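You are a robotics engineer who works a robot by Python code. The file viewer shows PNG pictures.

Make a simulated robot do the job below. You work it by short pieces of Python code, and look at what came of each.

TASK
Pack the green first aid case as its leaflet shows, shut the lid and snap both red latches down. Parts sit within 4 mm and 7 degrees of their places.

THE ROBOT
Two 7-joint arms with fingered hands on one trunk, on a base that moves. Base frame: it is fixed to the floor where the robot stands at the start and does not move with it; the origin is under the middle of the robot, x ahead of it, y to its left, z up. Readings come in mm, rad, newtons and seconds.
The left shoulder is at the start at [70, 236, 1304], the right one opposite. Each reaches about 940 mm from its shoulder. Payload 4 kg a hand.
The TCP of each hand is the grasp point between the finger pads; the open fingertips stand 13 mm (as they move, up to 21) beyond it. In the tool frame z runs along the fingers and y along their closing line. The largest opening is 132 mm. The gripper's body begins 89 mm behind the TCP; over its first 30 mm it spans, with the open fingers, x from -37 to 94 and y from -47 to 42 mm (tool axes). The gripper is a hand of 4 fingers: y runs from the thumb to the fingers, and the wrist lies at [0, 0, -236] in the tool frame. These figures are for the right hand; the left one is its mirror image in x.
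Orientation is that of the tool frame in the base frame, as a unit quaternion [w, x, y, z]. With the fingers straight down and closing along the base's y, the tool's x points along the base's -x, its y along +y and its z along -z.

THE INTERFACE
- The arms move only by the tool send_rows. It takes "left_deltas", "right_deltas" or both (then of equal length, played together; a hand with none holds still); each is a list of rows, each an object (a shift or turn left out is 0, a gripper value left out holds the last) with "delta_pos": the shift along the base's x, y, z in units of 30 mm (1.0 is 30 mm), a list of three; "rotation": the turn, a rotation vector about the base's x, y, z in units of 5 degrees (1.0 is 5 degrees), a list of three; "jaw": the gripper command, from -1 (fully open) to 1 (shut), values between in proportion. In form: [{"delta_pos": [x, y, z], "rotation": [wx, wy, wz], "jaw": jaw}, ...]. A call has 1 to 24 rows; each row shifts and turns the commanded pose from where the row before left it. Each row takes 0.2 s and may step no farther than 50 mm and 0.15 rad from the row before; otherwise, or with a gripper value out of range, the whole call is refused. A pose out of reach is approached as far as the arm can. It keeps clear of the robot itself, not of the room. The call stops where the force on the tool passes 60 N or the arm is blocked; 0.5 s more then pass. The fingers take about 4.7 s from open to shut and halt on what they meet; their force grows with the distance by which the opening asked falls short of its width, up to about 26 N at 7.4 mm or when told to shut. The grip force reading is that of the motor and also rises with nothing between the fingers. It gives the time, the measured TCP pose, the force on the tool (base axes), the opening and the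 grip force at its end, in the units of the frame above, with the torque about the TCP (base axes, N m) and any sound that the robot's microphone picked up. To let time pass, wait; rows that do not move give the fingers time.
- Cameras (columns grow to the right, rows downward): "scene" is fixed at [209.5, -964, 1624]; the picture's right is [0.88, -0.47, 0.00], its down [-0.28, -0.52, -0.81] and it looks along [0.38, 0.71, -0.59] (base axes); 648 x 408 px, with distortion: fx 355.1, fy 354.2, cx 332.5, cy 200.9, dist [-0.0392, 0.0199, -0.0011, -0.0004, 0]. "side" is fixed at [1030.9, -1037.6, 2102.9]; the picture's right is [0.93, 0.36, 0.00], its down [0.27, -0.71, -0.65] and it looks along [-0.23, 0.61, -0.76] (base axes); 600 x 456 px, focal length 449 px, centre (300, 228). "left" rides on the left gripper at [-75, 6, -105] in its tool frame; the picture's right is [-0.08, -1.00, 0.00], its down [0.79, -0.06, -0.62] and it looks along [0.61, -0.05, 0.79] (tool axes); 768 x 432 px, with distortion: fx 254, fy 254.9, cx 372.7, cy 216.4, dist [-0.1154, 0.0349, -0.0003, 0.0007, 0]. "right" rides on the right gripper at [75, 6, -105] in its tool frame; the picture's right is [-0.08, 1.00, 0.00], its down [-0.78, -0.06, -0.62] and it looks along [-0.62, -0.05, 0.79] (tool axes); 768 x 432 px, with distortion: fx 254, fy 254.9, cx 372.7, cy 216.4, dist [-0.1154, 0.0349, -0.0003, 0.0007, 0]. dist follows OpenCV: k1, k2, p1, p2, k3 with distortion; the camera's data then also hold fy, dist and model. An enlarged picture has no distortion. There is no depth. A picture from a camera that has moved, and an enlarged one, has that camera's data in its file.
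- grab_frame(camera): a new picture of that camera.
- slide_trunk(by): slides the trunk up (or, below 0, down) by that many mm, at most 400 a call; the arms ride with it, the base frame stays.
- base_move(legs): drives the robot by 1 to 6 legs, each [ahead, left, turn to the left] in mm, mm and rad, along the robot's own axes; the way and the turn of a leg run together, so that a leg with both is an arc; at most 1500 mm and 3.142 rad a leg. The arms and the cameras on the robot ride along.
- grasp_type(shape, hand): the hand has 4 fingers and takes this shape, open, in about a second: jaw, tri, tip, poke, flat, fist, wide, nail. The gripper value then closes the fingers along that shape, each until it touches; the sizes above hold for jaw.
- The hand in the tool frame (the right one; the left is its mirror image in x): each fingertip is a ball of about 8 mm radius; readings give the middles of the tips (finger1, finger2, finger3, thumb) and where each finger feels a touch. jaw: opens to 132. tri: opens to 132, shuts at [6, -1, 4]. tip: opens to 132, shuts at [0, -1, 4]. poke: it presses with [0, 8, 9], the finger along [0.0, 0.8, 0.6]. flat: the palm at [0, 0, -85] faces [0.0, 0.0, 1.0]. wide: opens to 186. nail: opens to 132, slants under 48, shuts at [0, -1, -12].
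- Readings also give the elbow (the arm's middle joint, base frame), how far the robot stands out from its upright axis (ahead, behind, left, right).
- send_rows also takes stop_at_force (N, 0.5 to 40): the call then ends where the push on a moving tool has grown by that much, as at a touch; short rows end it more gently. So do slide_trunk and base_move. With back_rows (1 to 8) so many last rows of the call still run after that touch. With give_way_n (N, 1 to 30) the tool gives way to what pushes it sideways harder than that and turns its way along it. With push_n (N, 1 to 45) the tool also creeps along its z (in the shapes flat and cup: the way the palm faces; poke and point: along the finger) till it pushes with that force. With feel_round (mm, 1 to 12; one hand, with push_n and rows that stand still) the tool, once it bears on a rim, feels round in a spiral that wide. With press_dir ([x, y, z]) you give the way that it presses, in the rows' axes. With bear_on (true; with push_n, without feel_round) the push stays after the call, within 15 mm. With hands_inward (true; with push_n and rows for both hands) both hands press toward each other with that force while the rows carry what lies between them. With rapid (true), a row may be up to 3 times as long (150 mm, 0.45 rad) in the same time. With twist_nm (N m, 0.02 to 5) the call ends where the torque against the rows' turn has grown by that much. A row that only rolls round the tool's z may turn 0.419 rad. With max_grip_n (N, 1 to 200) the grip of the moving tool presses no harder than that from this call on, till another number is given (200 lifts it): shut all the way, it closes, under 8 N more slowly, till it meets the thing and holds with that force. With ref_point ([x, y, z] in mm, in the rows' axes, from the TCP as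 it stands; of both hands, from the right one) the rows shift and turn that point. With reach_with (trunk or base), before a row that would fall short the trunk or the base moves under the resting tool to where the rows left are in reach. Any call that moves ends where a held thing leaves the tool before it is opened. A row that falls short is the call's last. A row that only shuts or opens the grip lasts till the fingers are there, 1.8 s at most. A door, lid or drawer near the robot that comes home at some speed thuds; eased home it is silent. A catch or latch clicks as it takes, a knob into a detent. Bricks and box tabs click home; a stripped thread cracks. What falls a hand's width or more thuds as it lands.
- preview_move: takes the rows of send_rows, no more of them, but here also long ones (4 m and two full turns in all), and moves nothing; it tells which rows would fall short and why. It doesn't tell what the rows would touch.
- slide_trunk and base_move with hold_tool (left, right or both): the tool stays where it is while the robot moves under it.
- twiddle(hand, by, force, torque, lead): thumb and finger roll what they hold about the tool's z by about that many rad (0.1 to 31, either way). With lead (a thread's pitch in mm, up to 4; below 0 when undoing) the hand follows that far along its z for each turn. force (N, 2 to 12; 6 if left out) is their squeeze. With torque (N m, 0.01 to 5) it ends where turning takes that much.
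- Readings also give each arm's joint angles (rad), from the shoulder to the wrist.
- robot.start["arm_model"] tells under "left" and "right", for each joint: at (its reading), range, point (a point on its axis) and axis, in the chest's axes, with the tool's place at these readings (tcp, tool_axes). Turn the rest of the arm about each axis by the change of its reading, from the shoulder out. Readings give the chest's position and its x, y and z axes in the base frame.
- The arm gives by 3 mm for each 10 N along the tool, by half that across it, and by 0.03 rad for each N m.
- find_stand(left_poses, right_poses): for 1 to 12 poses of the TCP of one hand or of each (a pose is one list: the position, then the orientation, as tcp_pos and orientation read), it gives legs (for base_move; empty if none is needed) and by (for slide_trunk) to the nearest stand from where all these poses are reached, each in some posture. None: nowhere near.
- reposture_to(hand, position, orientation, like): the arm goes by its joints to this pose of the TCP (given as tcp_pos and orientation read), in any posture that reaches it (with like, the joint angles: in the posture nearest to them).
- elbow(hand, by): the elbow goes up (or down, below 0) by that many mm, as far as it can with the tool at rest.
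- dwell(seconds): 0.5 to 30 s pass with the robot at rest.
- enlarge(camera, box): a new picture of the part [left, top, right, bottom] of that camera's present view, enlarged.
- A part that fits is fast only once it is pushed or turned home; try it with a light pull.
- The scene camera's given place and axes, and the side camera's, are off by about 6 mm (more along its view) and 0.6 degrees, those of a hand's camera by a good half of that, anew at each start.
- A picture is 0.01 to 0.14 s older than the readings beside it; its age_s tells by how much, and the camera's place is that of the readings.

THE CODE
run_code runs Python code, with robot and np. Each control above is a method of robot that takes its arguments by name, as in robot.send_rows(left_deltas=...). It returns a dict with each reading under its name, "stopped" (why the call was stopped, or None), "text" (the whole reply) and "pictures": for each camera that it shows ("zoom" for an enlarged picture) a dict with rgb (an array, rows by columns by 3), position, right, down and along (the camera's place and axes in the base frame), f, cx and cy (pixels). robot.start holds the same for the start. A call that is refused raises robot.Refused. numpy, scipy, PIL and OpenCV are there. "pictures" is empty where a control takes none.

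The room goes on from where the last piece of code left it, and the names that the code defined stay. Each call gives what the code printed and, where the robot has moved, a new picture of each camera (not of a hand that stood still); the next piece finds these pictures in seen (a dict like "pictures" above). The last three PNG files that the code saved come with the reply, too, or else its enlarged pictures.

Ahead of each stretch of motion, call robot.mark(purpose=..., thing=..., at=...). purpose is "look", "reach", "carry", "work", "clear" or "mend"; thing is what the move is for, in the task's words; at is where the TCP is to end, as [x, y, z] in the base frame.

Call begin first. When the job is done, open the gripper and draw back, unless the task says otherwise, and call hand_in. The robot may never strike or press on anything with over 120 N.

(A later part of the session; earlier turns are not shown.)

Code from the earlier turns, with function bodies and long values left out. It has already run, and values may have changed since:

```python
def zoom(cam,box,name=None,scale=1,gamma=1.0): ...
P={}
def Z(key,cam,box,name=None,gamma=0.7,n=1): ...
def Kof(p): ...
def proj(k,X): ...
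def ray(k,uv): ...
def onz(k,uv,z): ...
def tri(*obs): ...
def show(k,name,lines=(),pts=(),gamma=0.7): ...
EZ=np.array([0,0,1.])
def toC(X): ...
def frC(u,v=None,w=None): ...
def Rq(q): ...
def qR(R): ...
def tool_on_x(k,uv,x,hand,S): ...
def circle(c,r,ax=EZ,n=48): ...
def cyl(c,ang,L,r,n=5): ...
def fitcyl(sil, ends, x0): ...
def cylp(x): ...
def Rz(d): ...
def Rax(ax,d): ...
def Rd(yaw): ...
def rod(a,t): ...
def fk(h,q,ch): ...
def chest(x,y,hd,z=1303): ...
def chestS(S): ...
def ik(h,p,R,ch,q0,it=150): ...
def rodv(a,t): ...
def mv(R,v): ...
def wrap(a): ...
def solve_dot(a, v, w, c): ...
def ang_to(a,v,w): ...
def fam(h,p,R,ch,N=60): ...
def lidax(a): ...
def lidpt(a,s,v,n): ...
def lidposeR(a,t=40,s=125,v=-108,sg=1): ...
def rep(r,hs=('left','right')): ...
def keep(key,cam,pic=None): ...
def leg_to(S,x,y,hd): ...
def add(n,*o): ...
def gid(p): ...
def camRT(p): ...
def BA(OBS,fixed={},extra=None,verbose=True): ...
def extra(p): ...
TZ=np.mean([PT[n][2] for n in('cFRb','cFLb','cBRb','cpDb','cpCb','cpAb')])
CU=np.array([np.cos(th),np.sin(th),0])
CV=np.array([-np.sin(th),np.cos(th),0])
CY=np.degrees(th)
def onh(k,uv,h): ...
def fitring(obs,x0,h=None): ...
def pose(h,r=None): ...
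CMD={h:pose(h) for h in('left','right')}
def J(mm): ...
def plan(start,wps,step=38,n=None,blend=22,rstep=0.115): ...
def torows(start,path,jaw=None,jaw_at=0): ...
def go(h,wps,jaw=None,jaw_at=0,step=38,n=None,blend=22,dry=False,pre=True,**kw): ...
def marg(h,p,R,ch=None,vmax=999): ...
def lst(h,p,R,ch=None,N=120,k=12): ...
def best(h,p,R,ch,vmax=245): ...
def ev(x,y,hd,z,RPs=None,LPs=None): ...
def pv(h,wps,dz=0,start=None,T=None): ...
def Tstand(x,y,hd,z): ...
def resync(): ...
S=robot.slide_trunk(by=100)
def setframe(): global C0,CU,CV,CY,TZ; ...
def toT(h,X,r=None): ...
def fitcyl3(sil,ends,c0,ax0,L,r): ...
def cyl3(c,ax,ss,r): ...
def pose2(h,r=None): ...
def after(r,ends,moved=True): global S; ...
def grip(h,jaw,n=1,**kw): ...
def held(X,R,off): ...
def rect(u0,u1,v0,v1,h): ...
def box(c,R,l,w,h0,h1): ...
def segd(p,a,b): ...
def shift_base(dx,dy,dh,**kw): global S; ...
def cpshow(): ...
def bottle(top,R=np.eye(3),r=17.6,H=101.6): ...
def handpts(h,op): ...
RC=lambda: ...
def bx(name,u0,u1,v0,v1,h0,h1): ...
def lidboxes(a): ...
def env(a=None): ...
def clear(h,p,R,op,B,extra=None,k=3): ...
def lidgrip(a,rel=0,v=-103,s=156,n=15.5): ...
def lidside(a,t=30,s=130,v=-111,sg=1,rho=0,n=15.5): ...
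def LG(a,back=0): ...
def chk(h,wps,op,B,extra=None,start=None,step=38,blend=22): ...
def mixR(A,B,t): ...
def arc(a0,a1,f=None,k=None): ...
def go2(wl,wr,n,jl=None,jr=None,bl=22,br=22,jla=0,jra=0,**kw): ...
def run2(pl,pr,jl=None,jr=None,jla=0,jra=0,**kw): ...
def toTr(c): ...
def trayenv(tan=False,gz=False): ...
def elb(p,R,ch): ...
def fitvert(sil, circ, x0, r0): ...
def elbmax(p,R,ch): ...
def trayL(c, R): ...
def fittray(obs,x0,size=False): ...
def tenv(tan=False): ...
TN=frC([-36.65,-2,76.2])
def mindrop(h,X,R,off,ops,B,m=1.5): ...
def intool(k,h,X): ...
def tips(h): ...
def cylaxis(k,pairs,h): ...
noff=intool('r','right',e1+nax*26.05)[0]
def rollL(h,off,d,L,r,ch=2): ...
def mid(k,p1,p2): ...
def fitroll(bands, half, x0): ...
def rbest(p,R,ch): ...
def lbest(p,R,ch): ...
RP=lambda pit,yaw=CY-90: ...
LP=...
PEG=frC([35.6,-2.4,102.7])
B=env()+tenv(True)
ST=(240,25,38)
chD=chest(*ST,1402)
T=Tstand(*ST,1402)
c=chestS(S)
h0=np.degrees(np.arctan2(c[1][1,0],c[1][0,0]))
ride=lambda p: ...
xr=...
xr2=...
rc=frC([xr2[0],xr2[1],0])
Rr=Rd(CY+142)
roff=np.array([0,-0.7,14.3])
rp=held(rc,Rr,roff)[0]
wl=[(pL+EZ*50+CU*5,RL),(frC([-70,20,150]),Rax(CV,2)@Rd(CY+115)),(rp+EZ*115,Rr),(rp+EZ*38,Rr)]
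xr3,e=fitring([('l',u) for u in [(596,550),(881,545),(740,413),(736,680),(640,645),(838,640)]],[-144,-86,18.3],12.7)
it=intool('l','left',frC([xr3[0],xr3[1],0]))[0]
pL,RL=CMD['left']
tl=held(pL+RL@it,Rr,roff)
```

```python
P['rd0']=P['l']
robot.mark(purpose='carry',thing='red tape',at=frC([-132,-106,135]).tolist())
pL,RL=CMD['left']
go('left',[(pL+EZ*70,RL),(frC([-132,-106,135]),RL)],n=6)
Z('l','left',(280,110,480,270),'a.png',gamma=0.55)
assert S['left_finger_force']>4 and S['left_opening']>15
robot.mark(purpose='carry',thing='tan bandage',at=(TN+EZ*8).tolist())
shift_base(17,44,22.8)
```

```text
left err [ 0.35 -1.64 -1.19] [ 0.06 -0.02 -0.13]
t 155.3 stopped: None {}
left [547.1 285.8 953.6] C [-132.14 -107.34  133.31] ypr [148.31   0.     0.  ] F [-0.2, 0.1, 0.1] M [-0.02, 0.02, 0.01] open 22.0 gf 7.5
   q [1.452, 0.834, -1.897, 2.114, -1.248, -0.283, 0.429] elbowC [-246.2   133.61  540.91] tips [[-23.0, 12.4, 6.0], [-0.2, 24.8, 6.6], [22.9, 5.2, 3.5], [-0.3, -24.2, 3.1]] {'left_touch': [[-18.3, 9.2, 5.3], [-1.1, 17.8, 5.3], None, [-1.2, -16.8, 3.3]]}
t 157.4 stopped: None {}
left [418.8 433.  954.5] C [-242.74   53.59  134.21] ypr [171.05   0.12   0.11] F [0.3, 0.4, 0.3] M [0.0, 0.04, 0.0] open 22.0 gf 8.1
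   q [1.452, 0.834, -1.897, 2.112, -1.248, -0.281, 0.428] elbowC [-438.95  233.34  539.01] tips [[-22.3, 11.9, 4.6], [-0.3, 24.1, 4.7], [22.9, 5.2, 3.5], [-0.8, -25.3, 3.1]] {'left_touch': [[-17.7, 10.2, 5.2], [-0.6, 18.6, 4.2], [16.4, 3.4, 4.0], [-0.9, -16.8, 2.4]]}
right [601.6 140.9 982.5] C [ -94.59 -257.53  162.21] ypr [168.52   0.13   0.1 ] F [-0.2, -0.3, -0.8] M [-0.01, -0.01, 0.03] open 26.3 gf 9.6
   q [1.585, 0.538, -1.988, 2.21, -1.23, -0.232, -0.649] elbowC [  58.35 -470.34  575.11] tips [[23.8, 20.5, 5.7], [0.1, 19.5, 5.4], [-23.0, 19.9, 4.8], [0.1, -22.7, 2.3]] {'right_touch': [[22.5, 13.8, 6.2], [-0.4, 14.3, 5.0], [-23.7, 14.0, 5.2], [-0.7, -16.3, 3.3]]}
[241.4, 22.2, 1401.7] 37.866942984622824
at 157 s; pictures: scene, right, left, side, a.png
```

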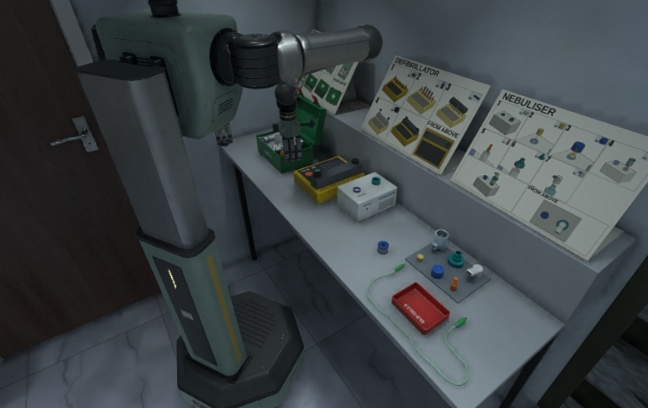

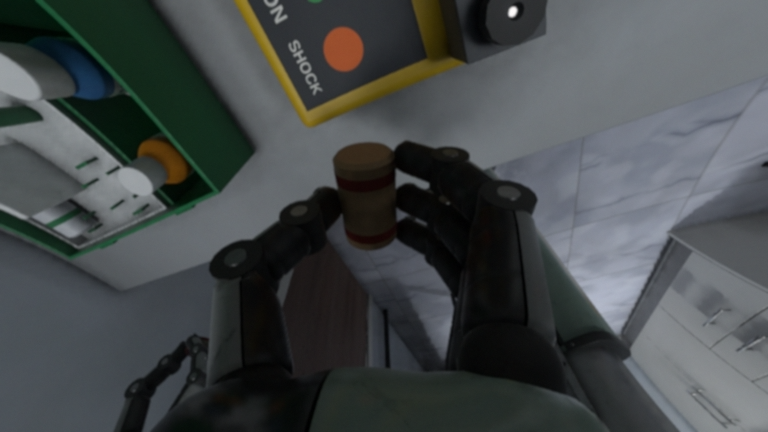

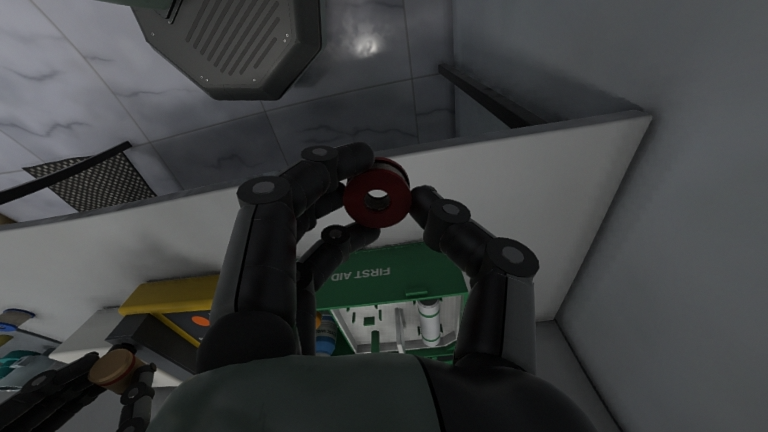

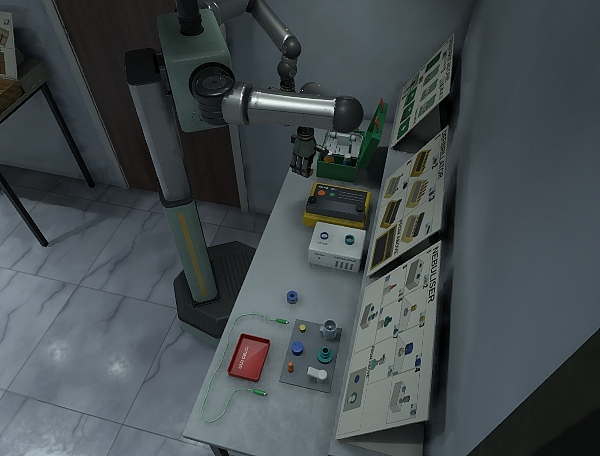

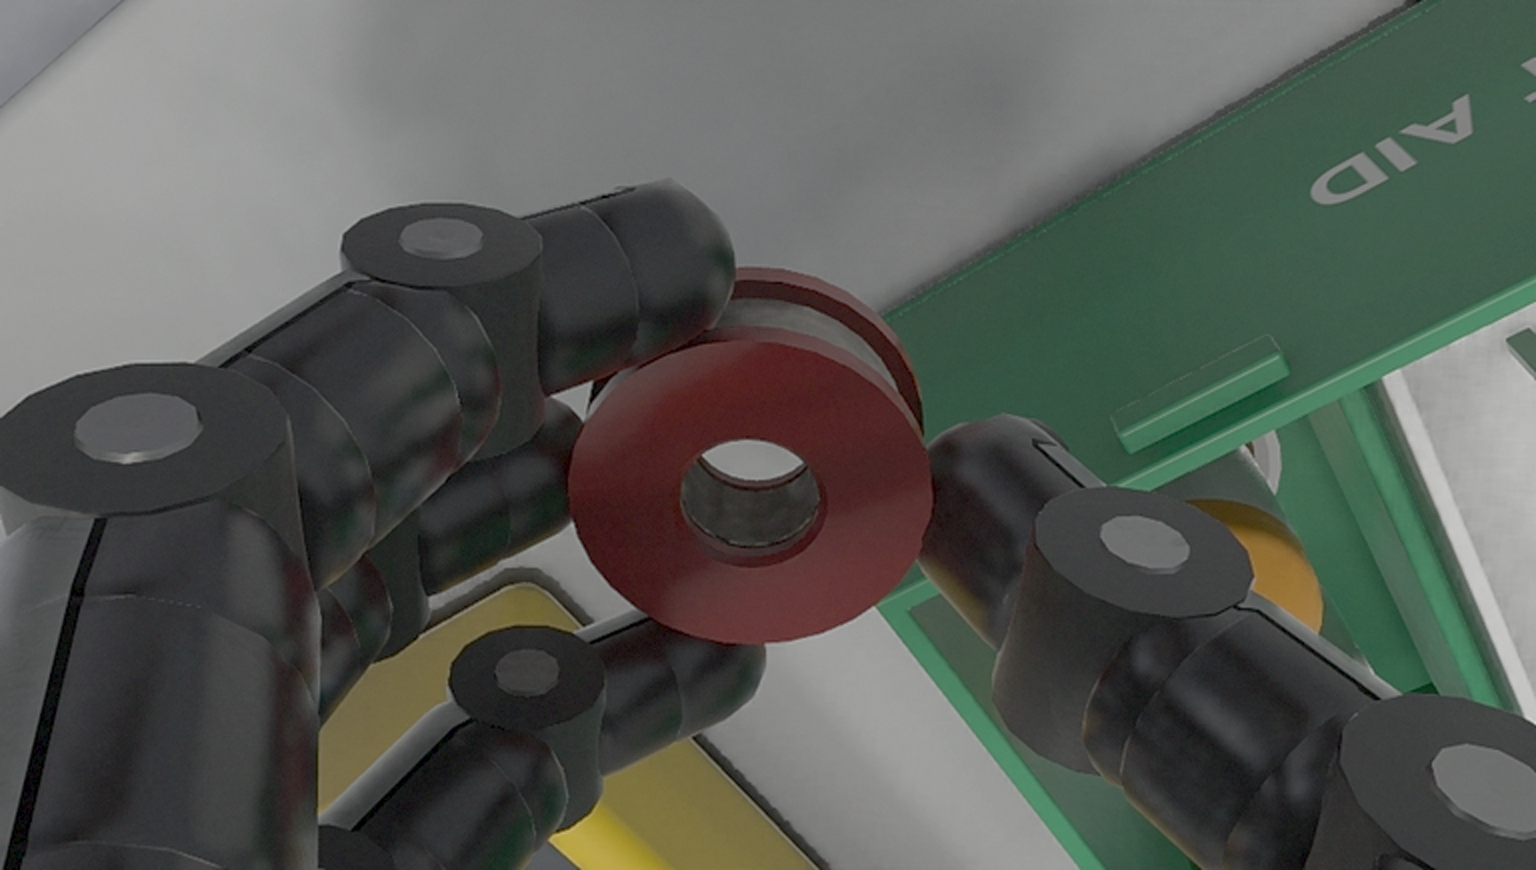

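```python
TOFF=CU*-0.75+CV*0.5+EZ*1.7; TN=frC([-37.3,-2.5,76.0])
Rnp=Rax(CU,-4)@Rd(CY+180)
wr=[held(TN+EZ*72-CV*70-CU*15,Rax(CU,-2)@Rd(CY+177),noff),held(TN+EZ*62-CV*4-CU*2,Rnp,noff),held(TN+EZ*30-CV*1.5-CU*1.5,Rnp,noff)]
ex=np.array([[*(noff+np.array([s,0,0])),15] for s in (-20,-10,0,10,20)])
print(chk('right',wr,28,env()+tenv(),ex))
go('right',wr)
Z('r','right',(270,100,490,270),'a.png')
Z('sd','side',(315,122,368,165),n=3); show('sd','b.png',rollL('right',noff,[1,0,0],52.1,14.8))
Z('sc','scene',(250,120,310,158),n=3); show('sc','c.png',rollL('right',noff,[1,0,0],52.1,14.8))
```

```text
[(8.0, ('handle', 't dist'), 59), (22.9, ('acap', 'held'), 39), (27.7, ('acap', 'f1 dist'), 44), (29.5, ('acap', 'f2 dist'), 48), (36.1, ('acap', 't dist'), 27)]
right err [ 0.33 -1.27  0.74] [-0.01 -0.12 -0.26]
t 160.1 stopped: None {}
right [629.5 396.6 932.3] C [-37.59  -6.7  112.01] ypr [-173.69    0.12    4.02] F [-0.6, 0.2, 0.2] M [0.01, 0.01, -0.01] open 26.3 gf 10.1
   q [1.487, -0.183, -2.046, 1.005, -1.199, 0.178, -1.356] elbowC [ -50.05 -251.89  538.21] tips [[23.3, 20.9, 4.9], [-0.3, 20.5, 5.1], [-22.8, 21.4, 5.2], [0.1, -22.7, 2.3]] {'right_touch': [[23.4, 14.8, 5.2], [-0.3, 14.1, 5.5], [-21.6, 14.2, 4.5], [-0.1, -16.4, 2.6]]}
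at 160 s; pictures: scene, right, side, a.png, b.png, c.png
```

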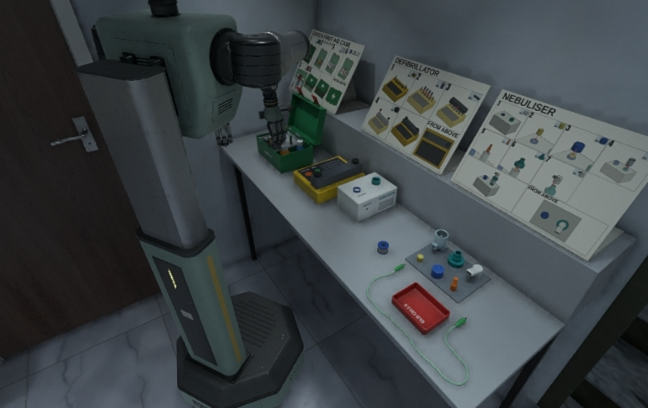

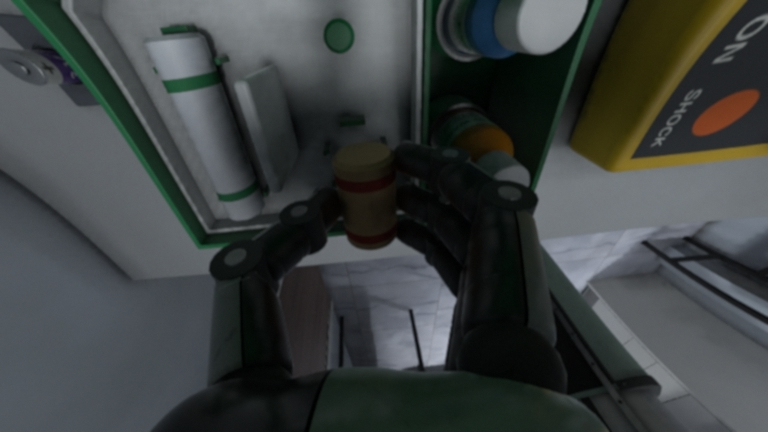

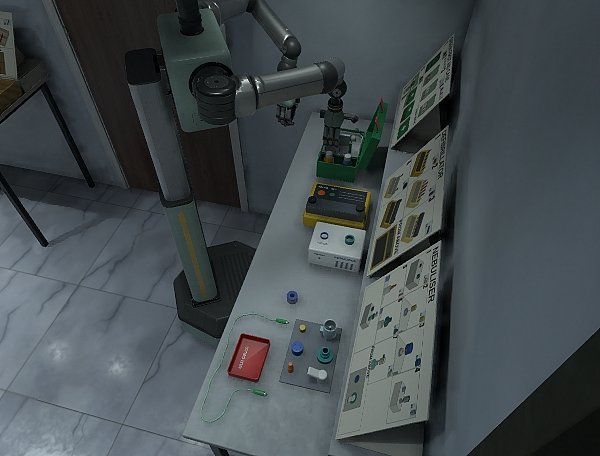

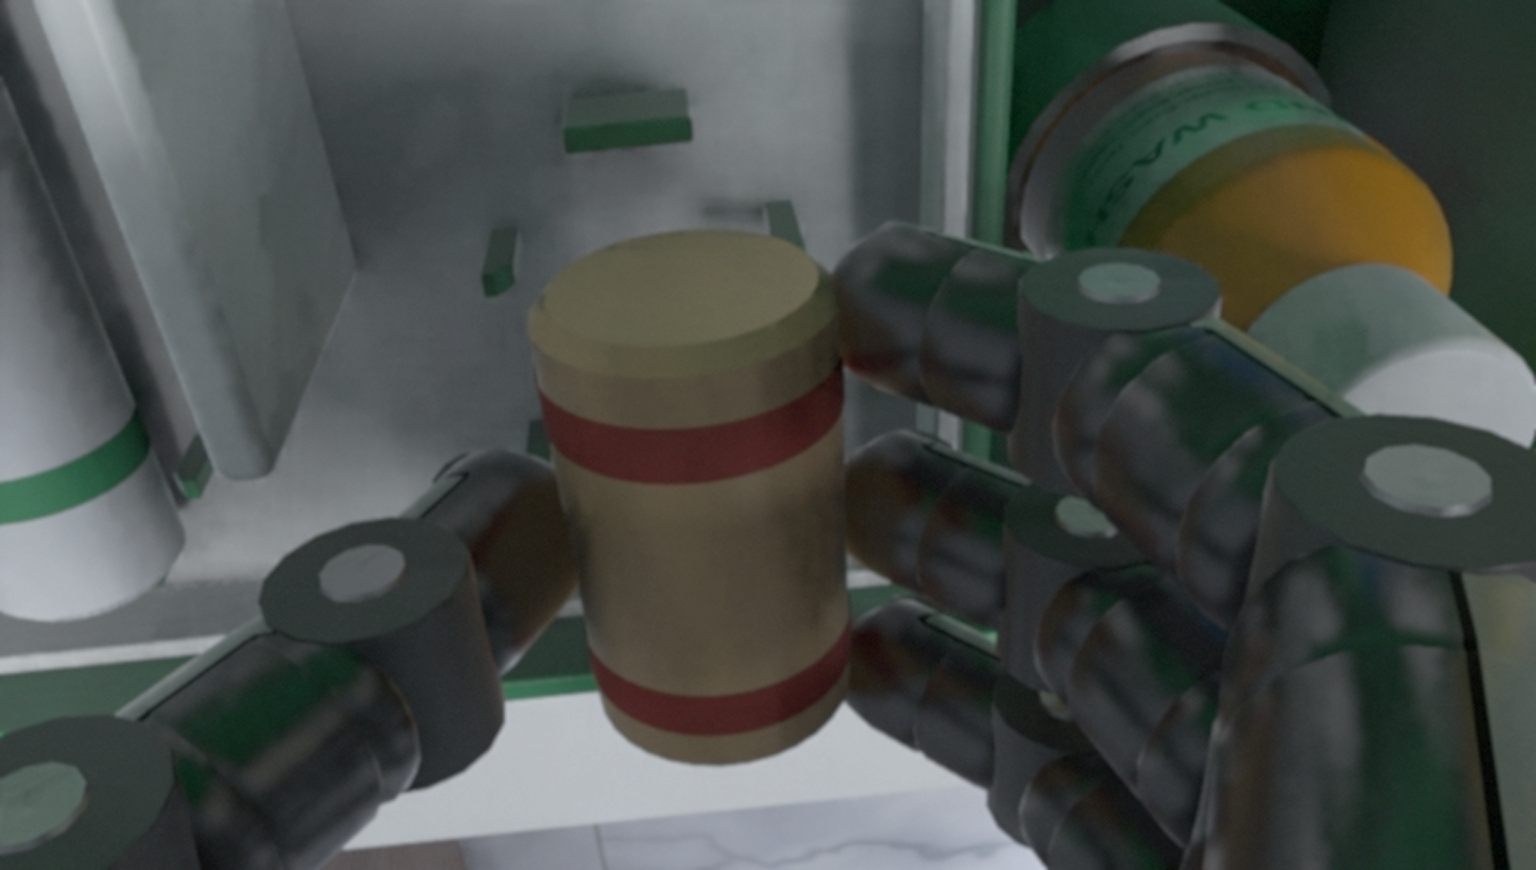

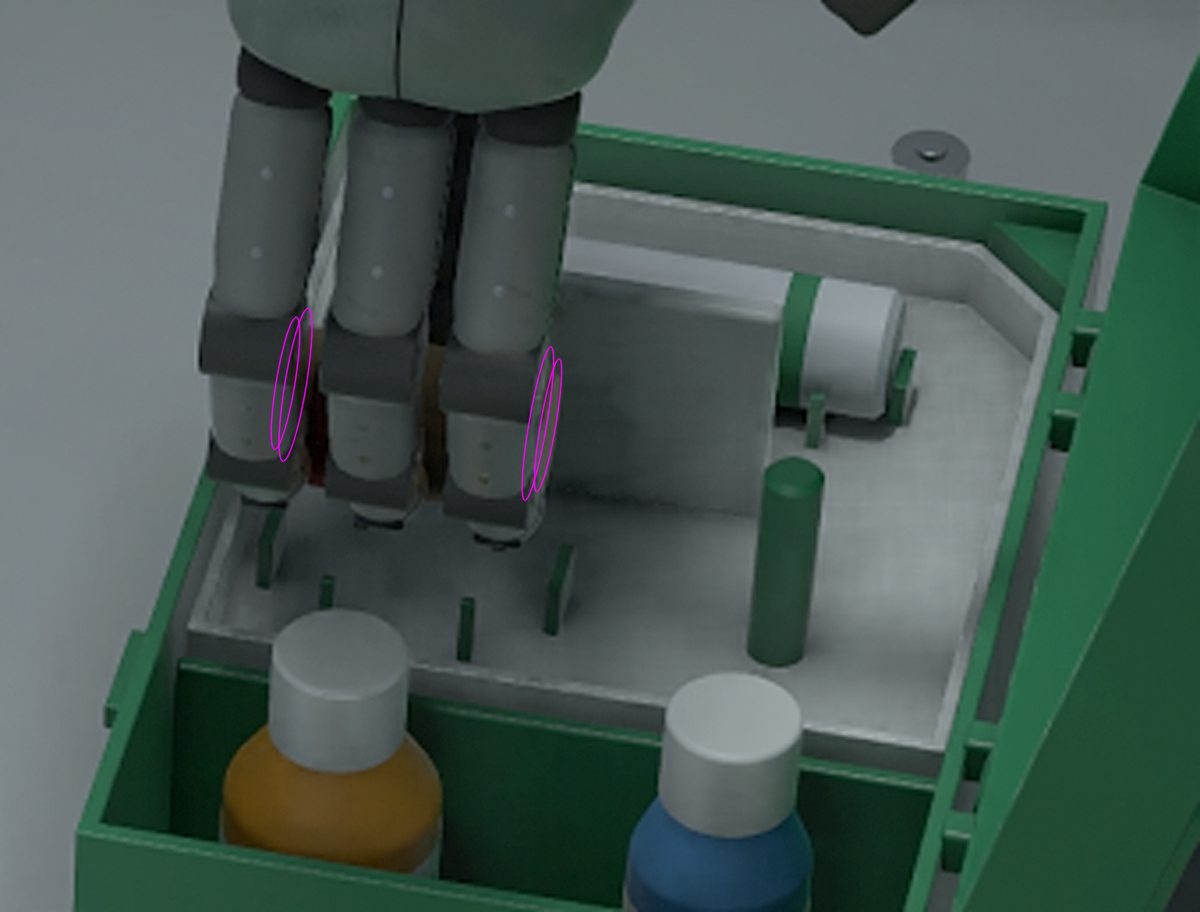

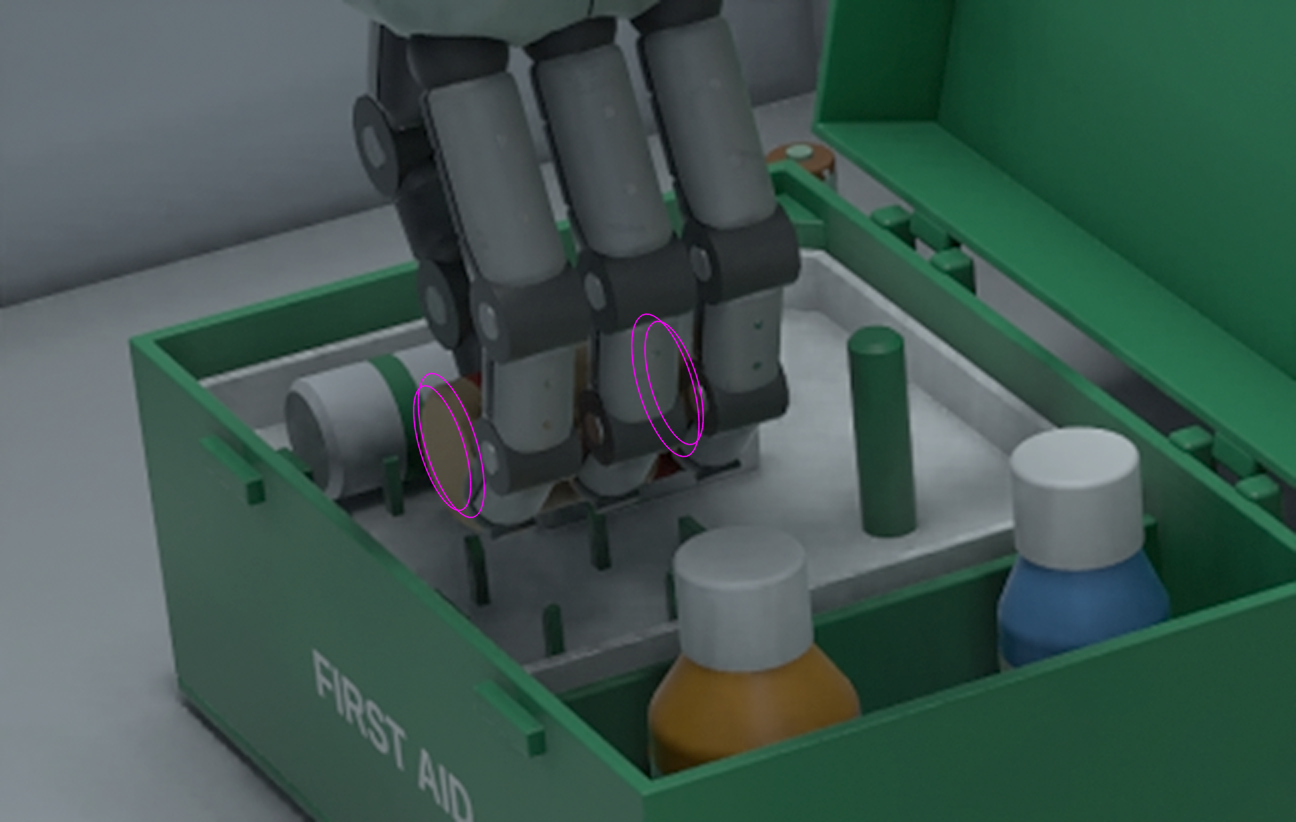

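```python
def camshift(obs):
    # true camera = read camera + shift ; obs: (k,uv,X)
    A=np.zeros((3,3));b=np.zeros(3);L=[]
    for k,uv,X in obs:
        t,v=ray(k,uv); M=np.eye(3)-np.outer(v,v); A+=M; b+=M@(X-t); L.append((M,X-t))
    s=np.linalg.solve(A,b); return s,[round(float(np.linalg.norm(M@(d-s))),1) for M,d in L]
def full(k,cam):
    p=dict(robot.grab_frame(camera=cam)['pictures'][cam]); p['cam']=cam; p['s']=1; P[k]=p
print(onh('sd',(562,569),72.4),onh('sd',(467,601),74.2),onh('sd',(328,578),74.2),onh('sd',(266,541),72.4),onh('sd',(794,474),102.7))
full('rf','right')
s,e=camshift([('r',(629,134),frC([-8.5,-2.5,72.4])),('r',(497,280),frC([-23.2,15.5,74.2])),('rf',(339.3,36.5),PEG),('rf',(199,248),frC([-79.5,119.2,85]))])
print(s,e)
tcam=intool('r','right',TN)[1]; Rh=pose('right')[1]
print('tcp true',toC(tcam+s),'roll',toC(tcam+s+Rh@(noff+[0.3,-0.4,0])),'CMD',toC(CMD['right'][0]))
X,e=tri(('sc',(447,455)),('r',(680,287)))
for h in(104,105,106): print(onh('sc',(447,455),h))
Z('l','left',(320,280,470,370),'a.png',gamma=0.55)
```

```text
[-7.46 -5.5  72.4 ] [-23.32 -21.84  74.2 ] [-51.13 -21.68  74.2 ] [-65.7  -11.42  72.4 ] [ 35.74  -3.2  102.7 ]
[ 2.39 -1.39  0.44] [0.2, 0.3, 0.4, 0.4]
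tcp true [-38.63  -8.08 112.23] roll [-37.71  -6.42 107.04] CMD [-39.31  -5.92 111.53]
[-63.03  -3.46 104.  ]
[-63.82  -5.33 105.  ]
[-64.61  -7.2  106.  ]
at 160 s; pictures: a.png
```

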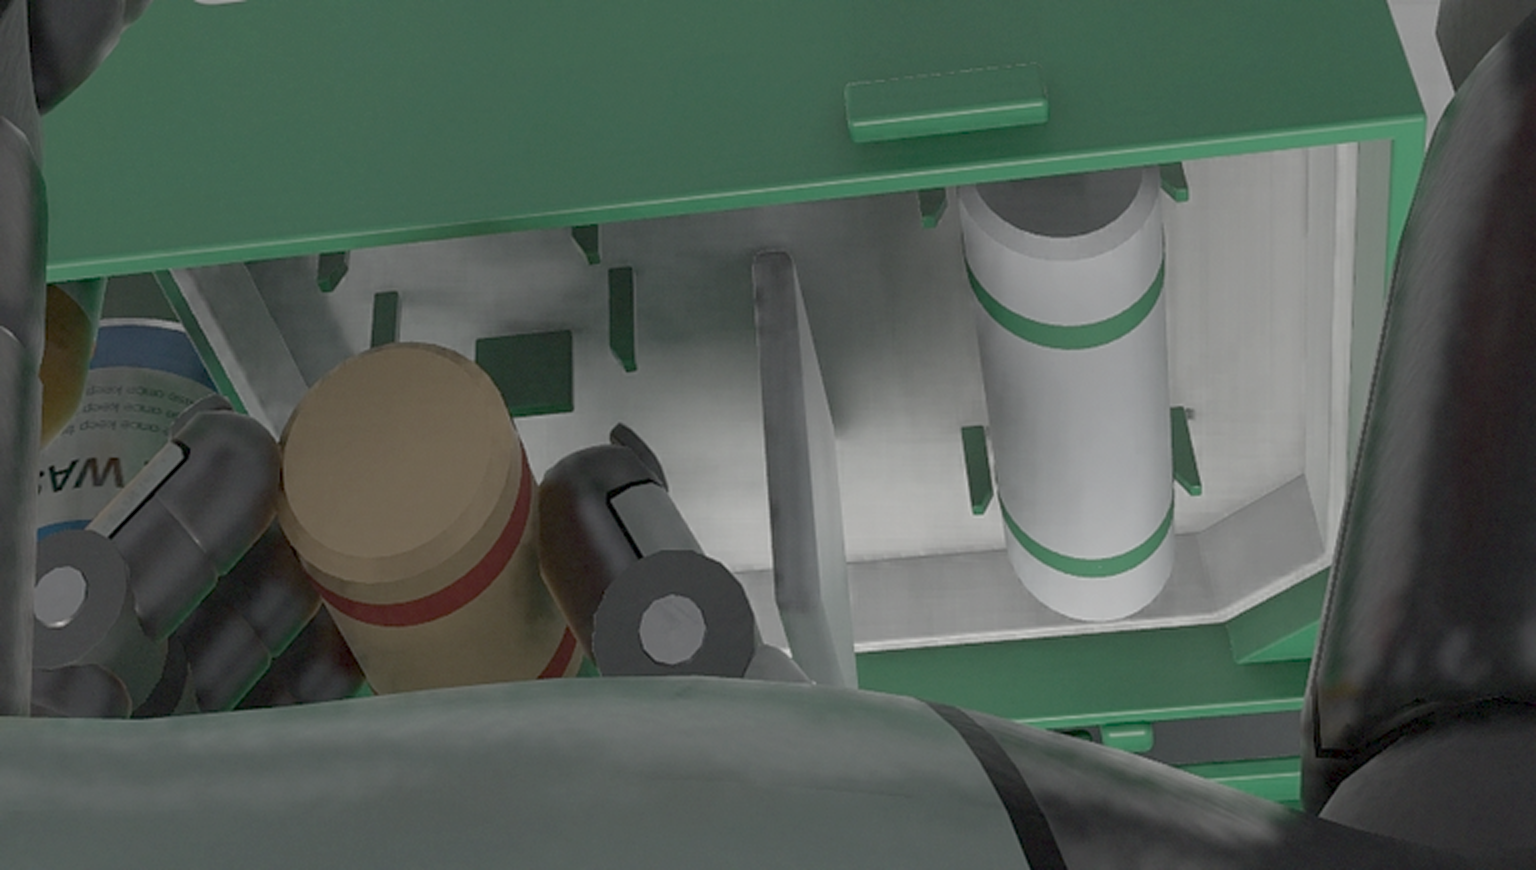

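```python
pR,RR_=CMD['right']
go('right',[(pR+CV*3.2-EZ*12,RR_),(pR+CV*3.5-EZ*28,RR_)],n=6,blend=2,stop_at_force=3)
Z('l','left',(320,280,470,370),'a.png',gamma=0.55)
Z('r','right',(270,100,490,270),'b.png',gamma=0.55)
Z('sc','scene',(250,120,310,158),'c.png',n=3)
```

```text
right err [ 0.67  1.39 -0.68] [-0.   -0.06 -0.13]
t 161.9 stopped: None {}
right [629.7 400.8 902.5] C [-36.91  -2.55  82.21] ypr [-173.69    0.12    4.02] F [-0.8, -0.2, 0.6] M [0.01, -0.03, 0.0] open 26.3 gf 10.0
   q [1.424, -0.237, -2.098, 0.881, -1.161, 0.195, -1.401] elbowC [ -68.82 -241.77  520.11] tips [[23.3, 20.9, 4.9], [-0.3, 20.5, 5.1], [-22.8, 21.4, 5.2], [0.1, -22.7, 2.3]] {'right_touch': [[21.4, 14.7, 5.0], [-0.3, 14.3, 4.4], [-22.4, 13.5, 4.7], [-0.3, -15.9, 3.5]]}
at 162 s; pictures: scene, right, side, a.png, b.png, c.png
```

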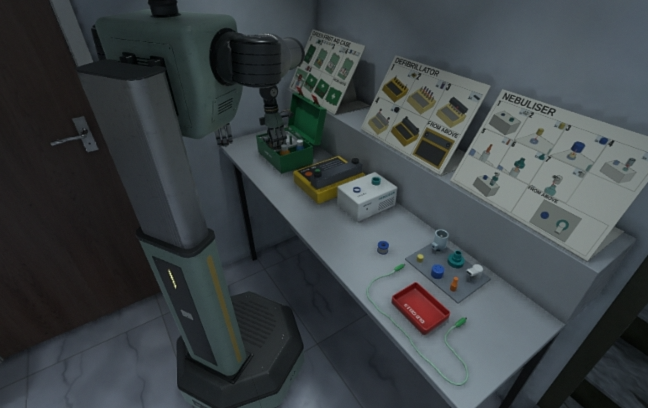

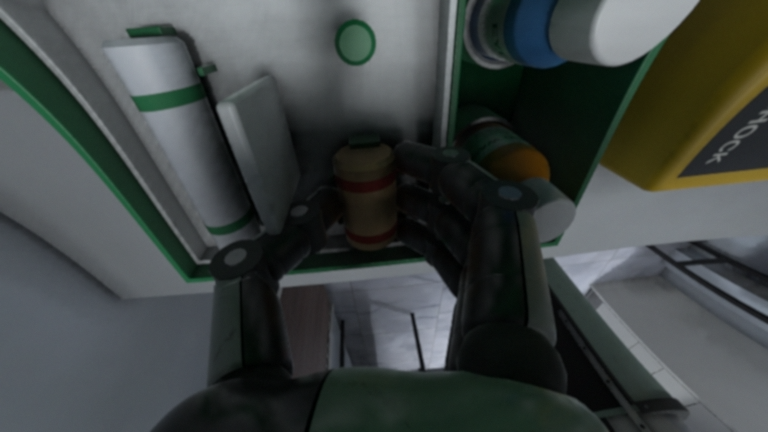

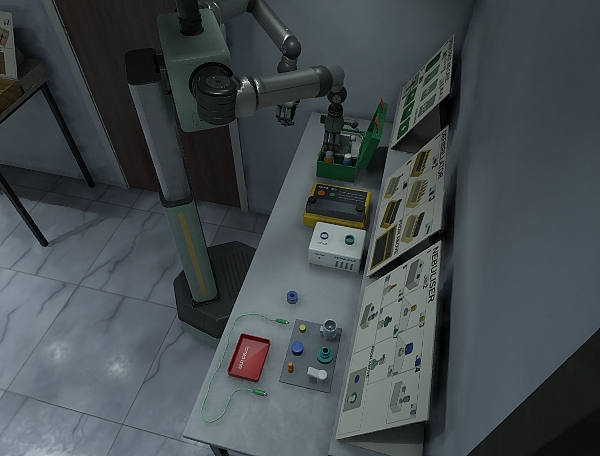

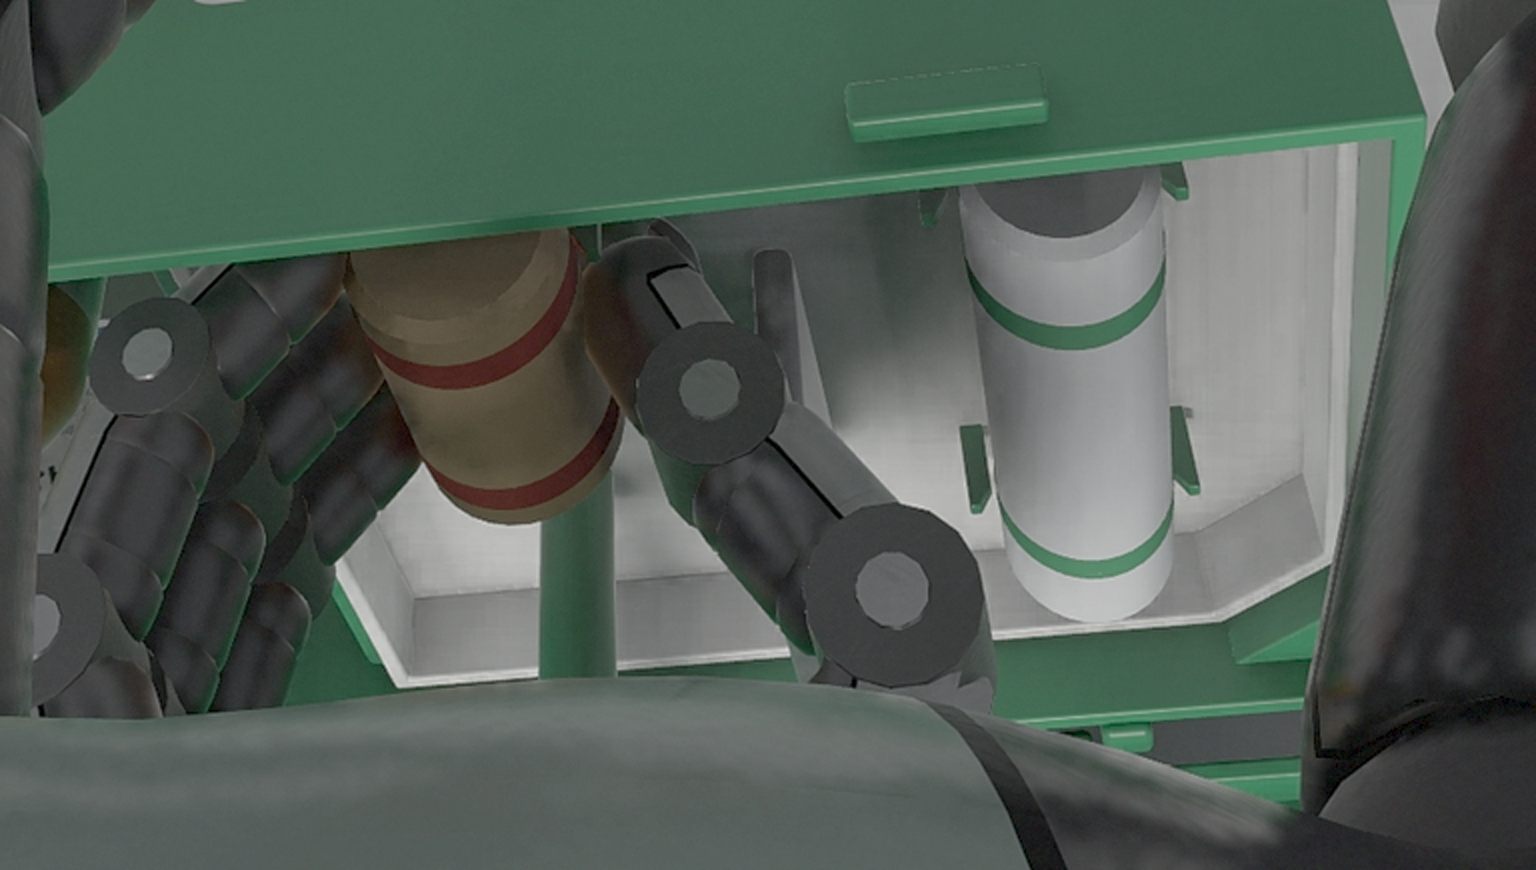

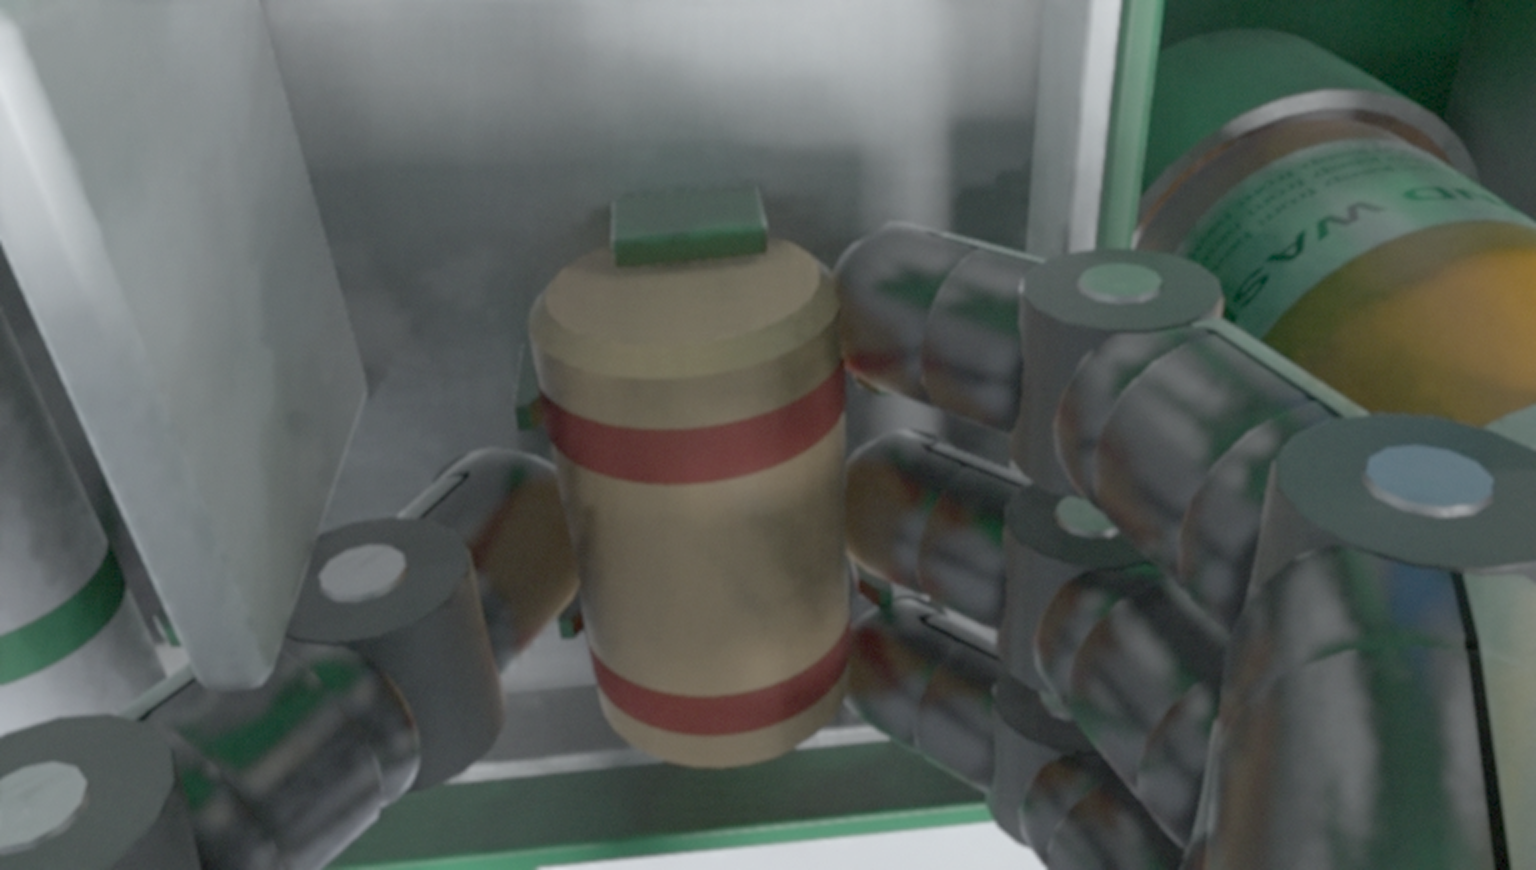

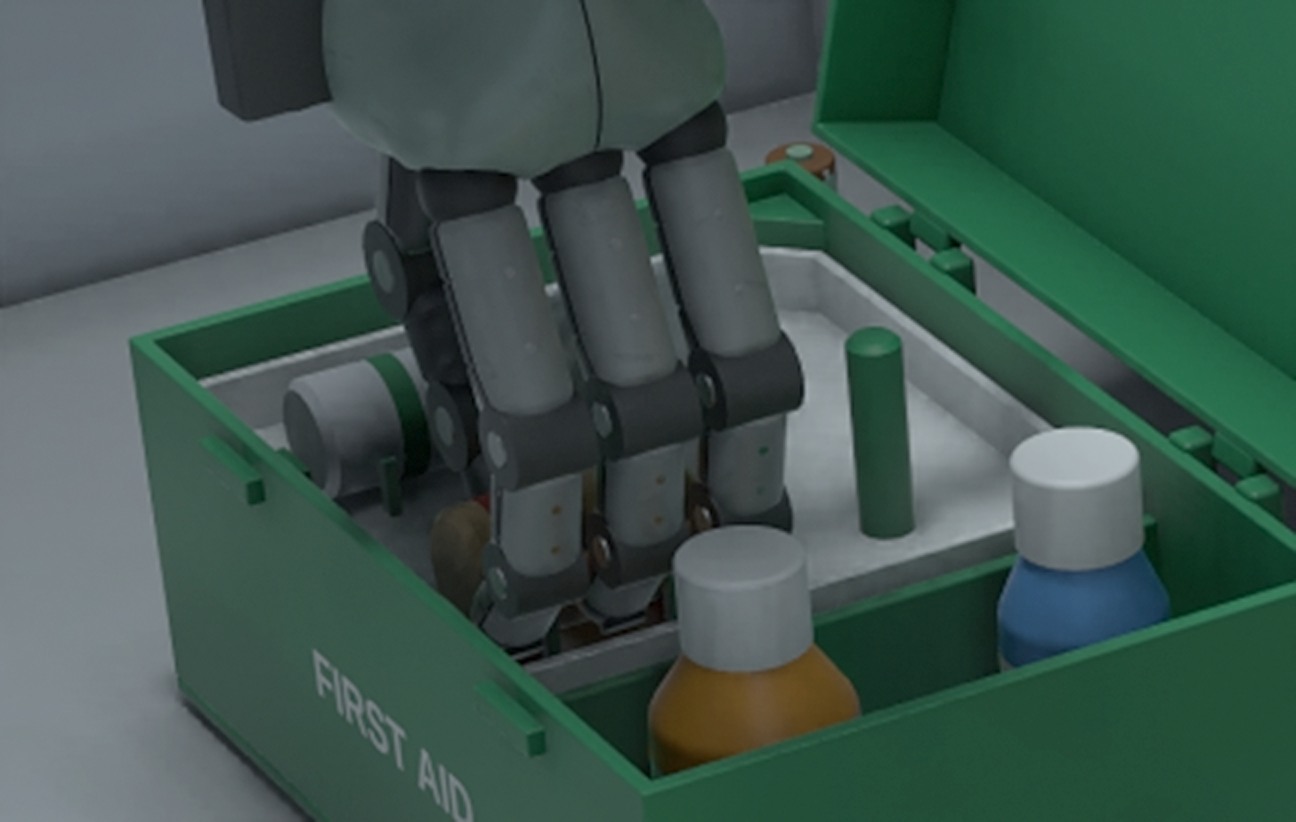

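```python
robot.mark(purpose='clear',thing='tan bandage',at=(CMD['right'][0]+EZ*55).tolist())
grip('right',J(35))
Z('r','right',(270,100,490,270),'a.png',gamma=0.55)
bt=np.array([724.5,-305.4,843.6])
Z('b1','side',(275,283,310,311),n=3); show('b1','b.png',[circle(bt,18.3,EZ),circle(bt-EZ*25,18.3,EZ)])
Z('b2','scene',(363,234,403,260),n=3); show('b2','c.png',[circle(bt,18.3,EZ),circle(bt-EZ*25,18.3,EZ)])
Rb=Rd(95); boff=np.array([0,-0.5,4.5-6.0])  # top centre of the tape in the tool frame
bp=held(bt,Rb,boff)[0]; pR,RR_=CMD['right']
wr=[(pR+EZ*58-CU*1,RR_),(frC([-75,-170,150]),Rd(165)),(np.array([612,-60,TZ+138]),Rd(130)),(np.array([655,-230,TZ+100]),Rd(105)),(bp+EZ*60,Rb),(bp+EZ*36,Rb)]
BN=[('neb',np.array([800,-85,TZ+57]),np.eye(3),np.array([95,68,58]))]
print(chk('right',wr,[35,40,50,52,52,52,52],env()+tenv()+BN))
go('right',wr,n=24,dry=True);
```

```text
right err [ 0.18  0.8  -0.34] [-0.   -0.03 -0.07]
t 163.5 stopped: None {}
right [629.5 400.9 902.5] C [-37.1   -2.43  82.21] ypr [-173.69    0.12    4.02] F [-0.4, 0.6, 0.8] M [0.0, -0.02, 0.01] open 33.2 gf 0.1
   q [1.424, -0.237, -2.096, 0.883, -1.161, 0.195, -1.4] elbowC [ -64.53 -241.26  516.81] tips [[23.2, 25.8, 4.5], [0.1, 25.2, 6.0], [-22.7, 24.5, 4.8], [0.3, -26.7, 4.4]] {}
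{'left_mean force': [0.04, -0.12, -0.05], 'right_mean force': [-0.01, -0.15, 0.02]}
[(2.5, ('handle', 't mid'), 0), (4.1, ('handle', 't dist'), 2), (18.0, ('neb', 't mid'), 45), (18.4, ('defib bar', 't dist'), 32), (22.9, ('acap', 'f2 dist'), 7)]
PREVIEW every row is in reach
right fingertips at the last pose, as now bent (base frame): [[702.0, -331.0, 873.0], [700.0, -308.0, 872.0], [698.0, -285.0, 873.0], [752.0, -303.0, 874.0]]
[[ -39.   -2.   93.]
 [ -40.   -3.  114.]
 [ -43.  -15.  136.]
 [ -50.  -48.  143.]
 [ -57.  -86.  146.]
 [ -65. -124.  148.]
 [ -73. -162.  149.]
 [ -78. -201.  149.]
 [ -83. -240.  147.]
 [ -87. -279.  145.]
 [ -91. -317.  144.]
 [ -96. -356.  142.]
 [-100. -395.  141.]
 [-104. -434.  139.]
 [-105. -472.  134.]
 [-100. -510.  127.]
 [ -95. -548.  118.]
 [ -90. -586.  110.]
 [ -83. -623.  102.]
 [ -66. -656.   95.]
 [ -44. -687.   87.]
 [ -30. -707.   76.]
 [ -25. -713.   63.]
 [ -24. -715.   58.]]
at 164 s; pictures: scene, right, side, a.png, b.png, c.png
```

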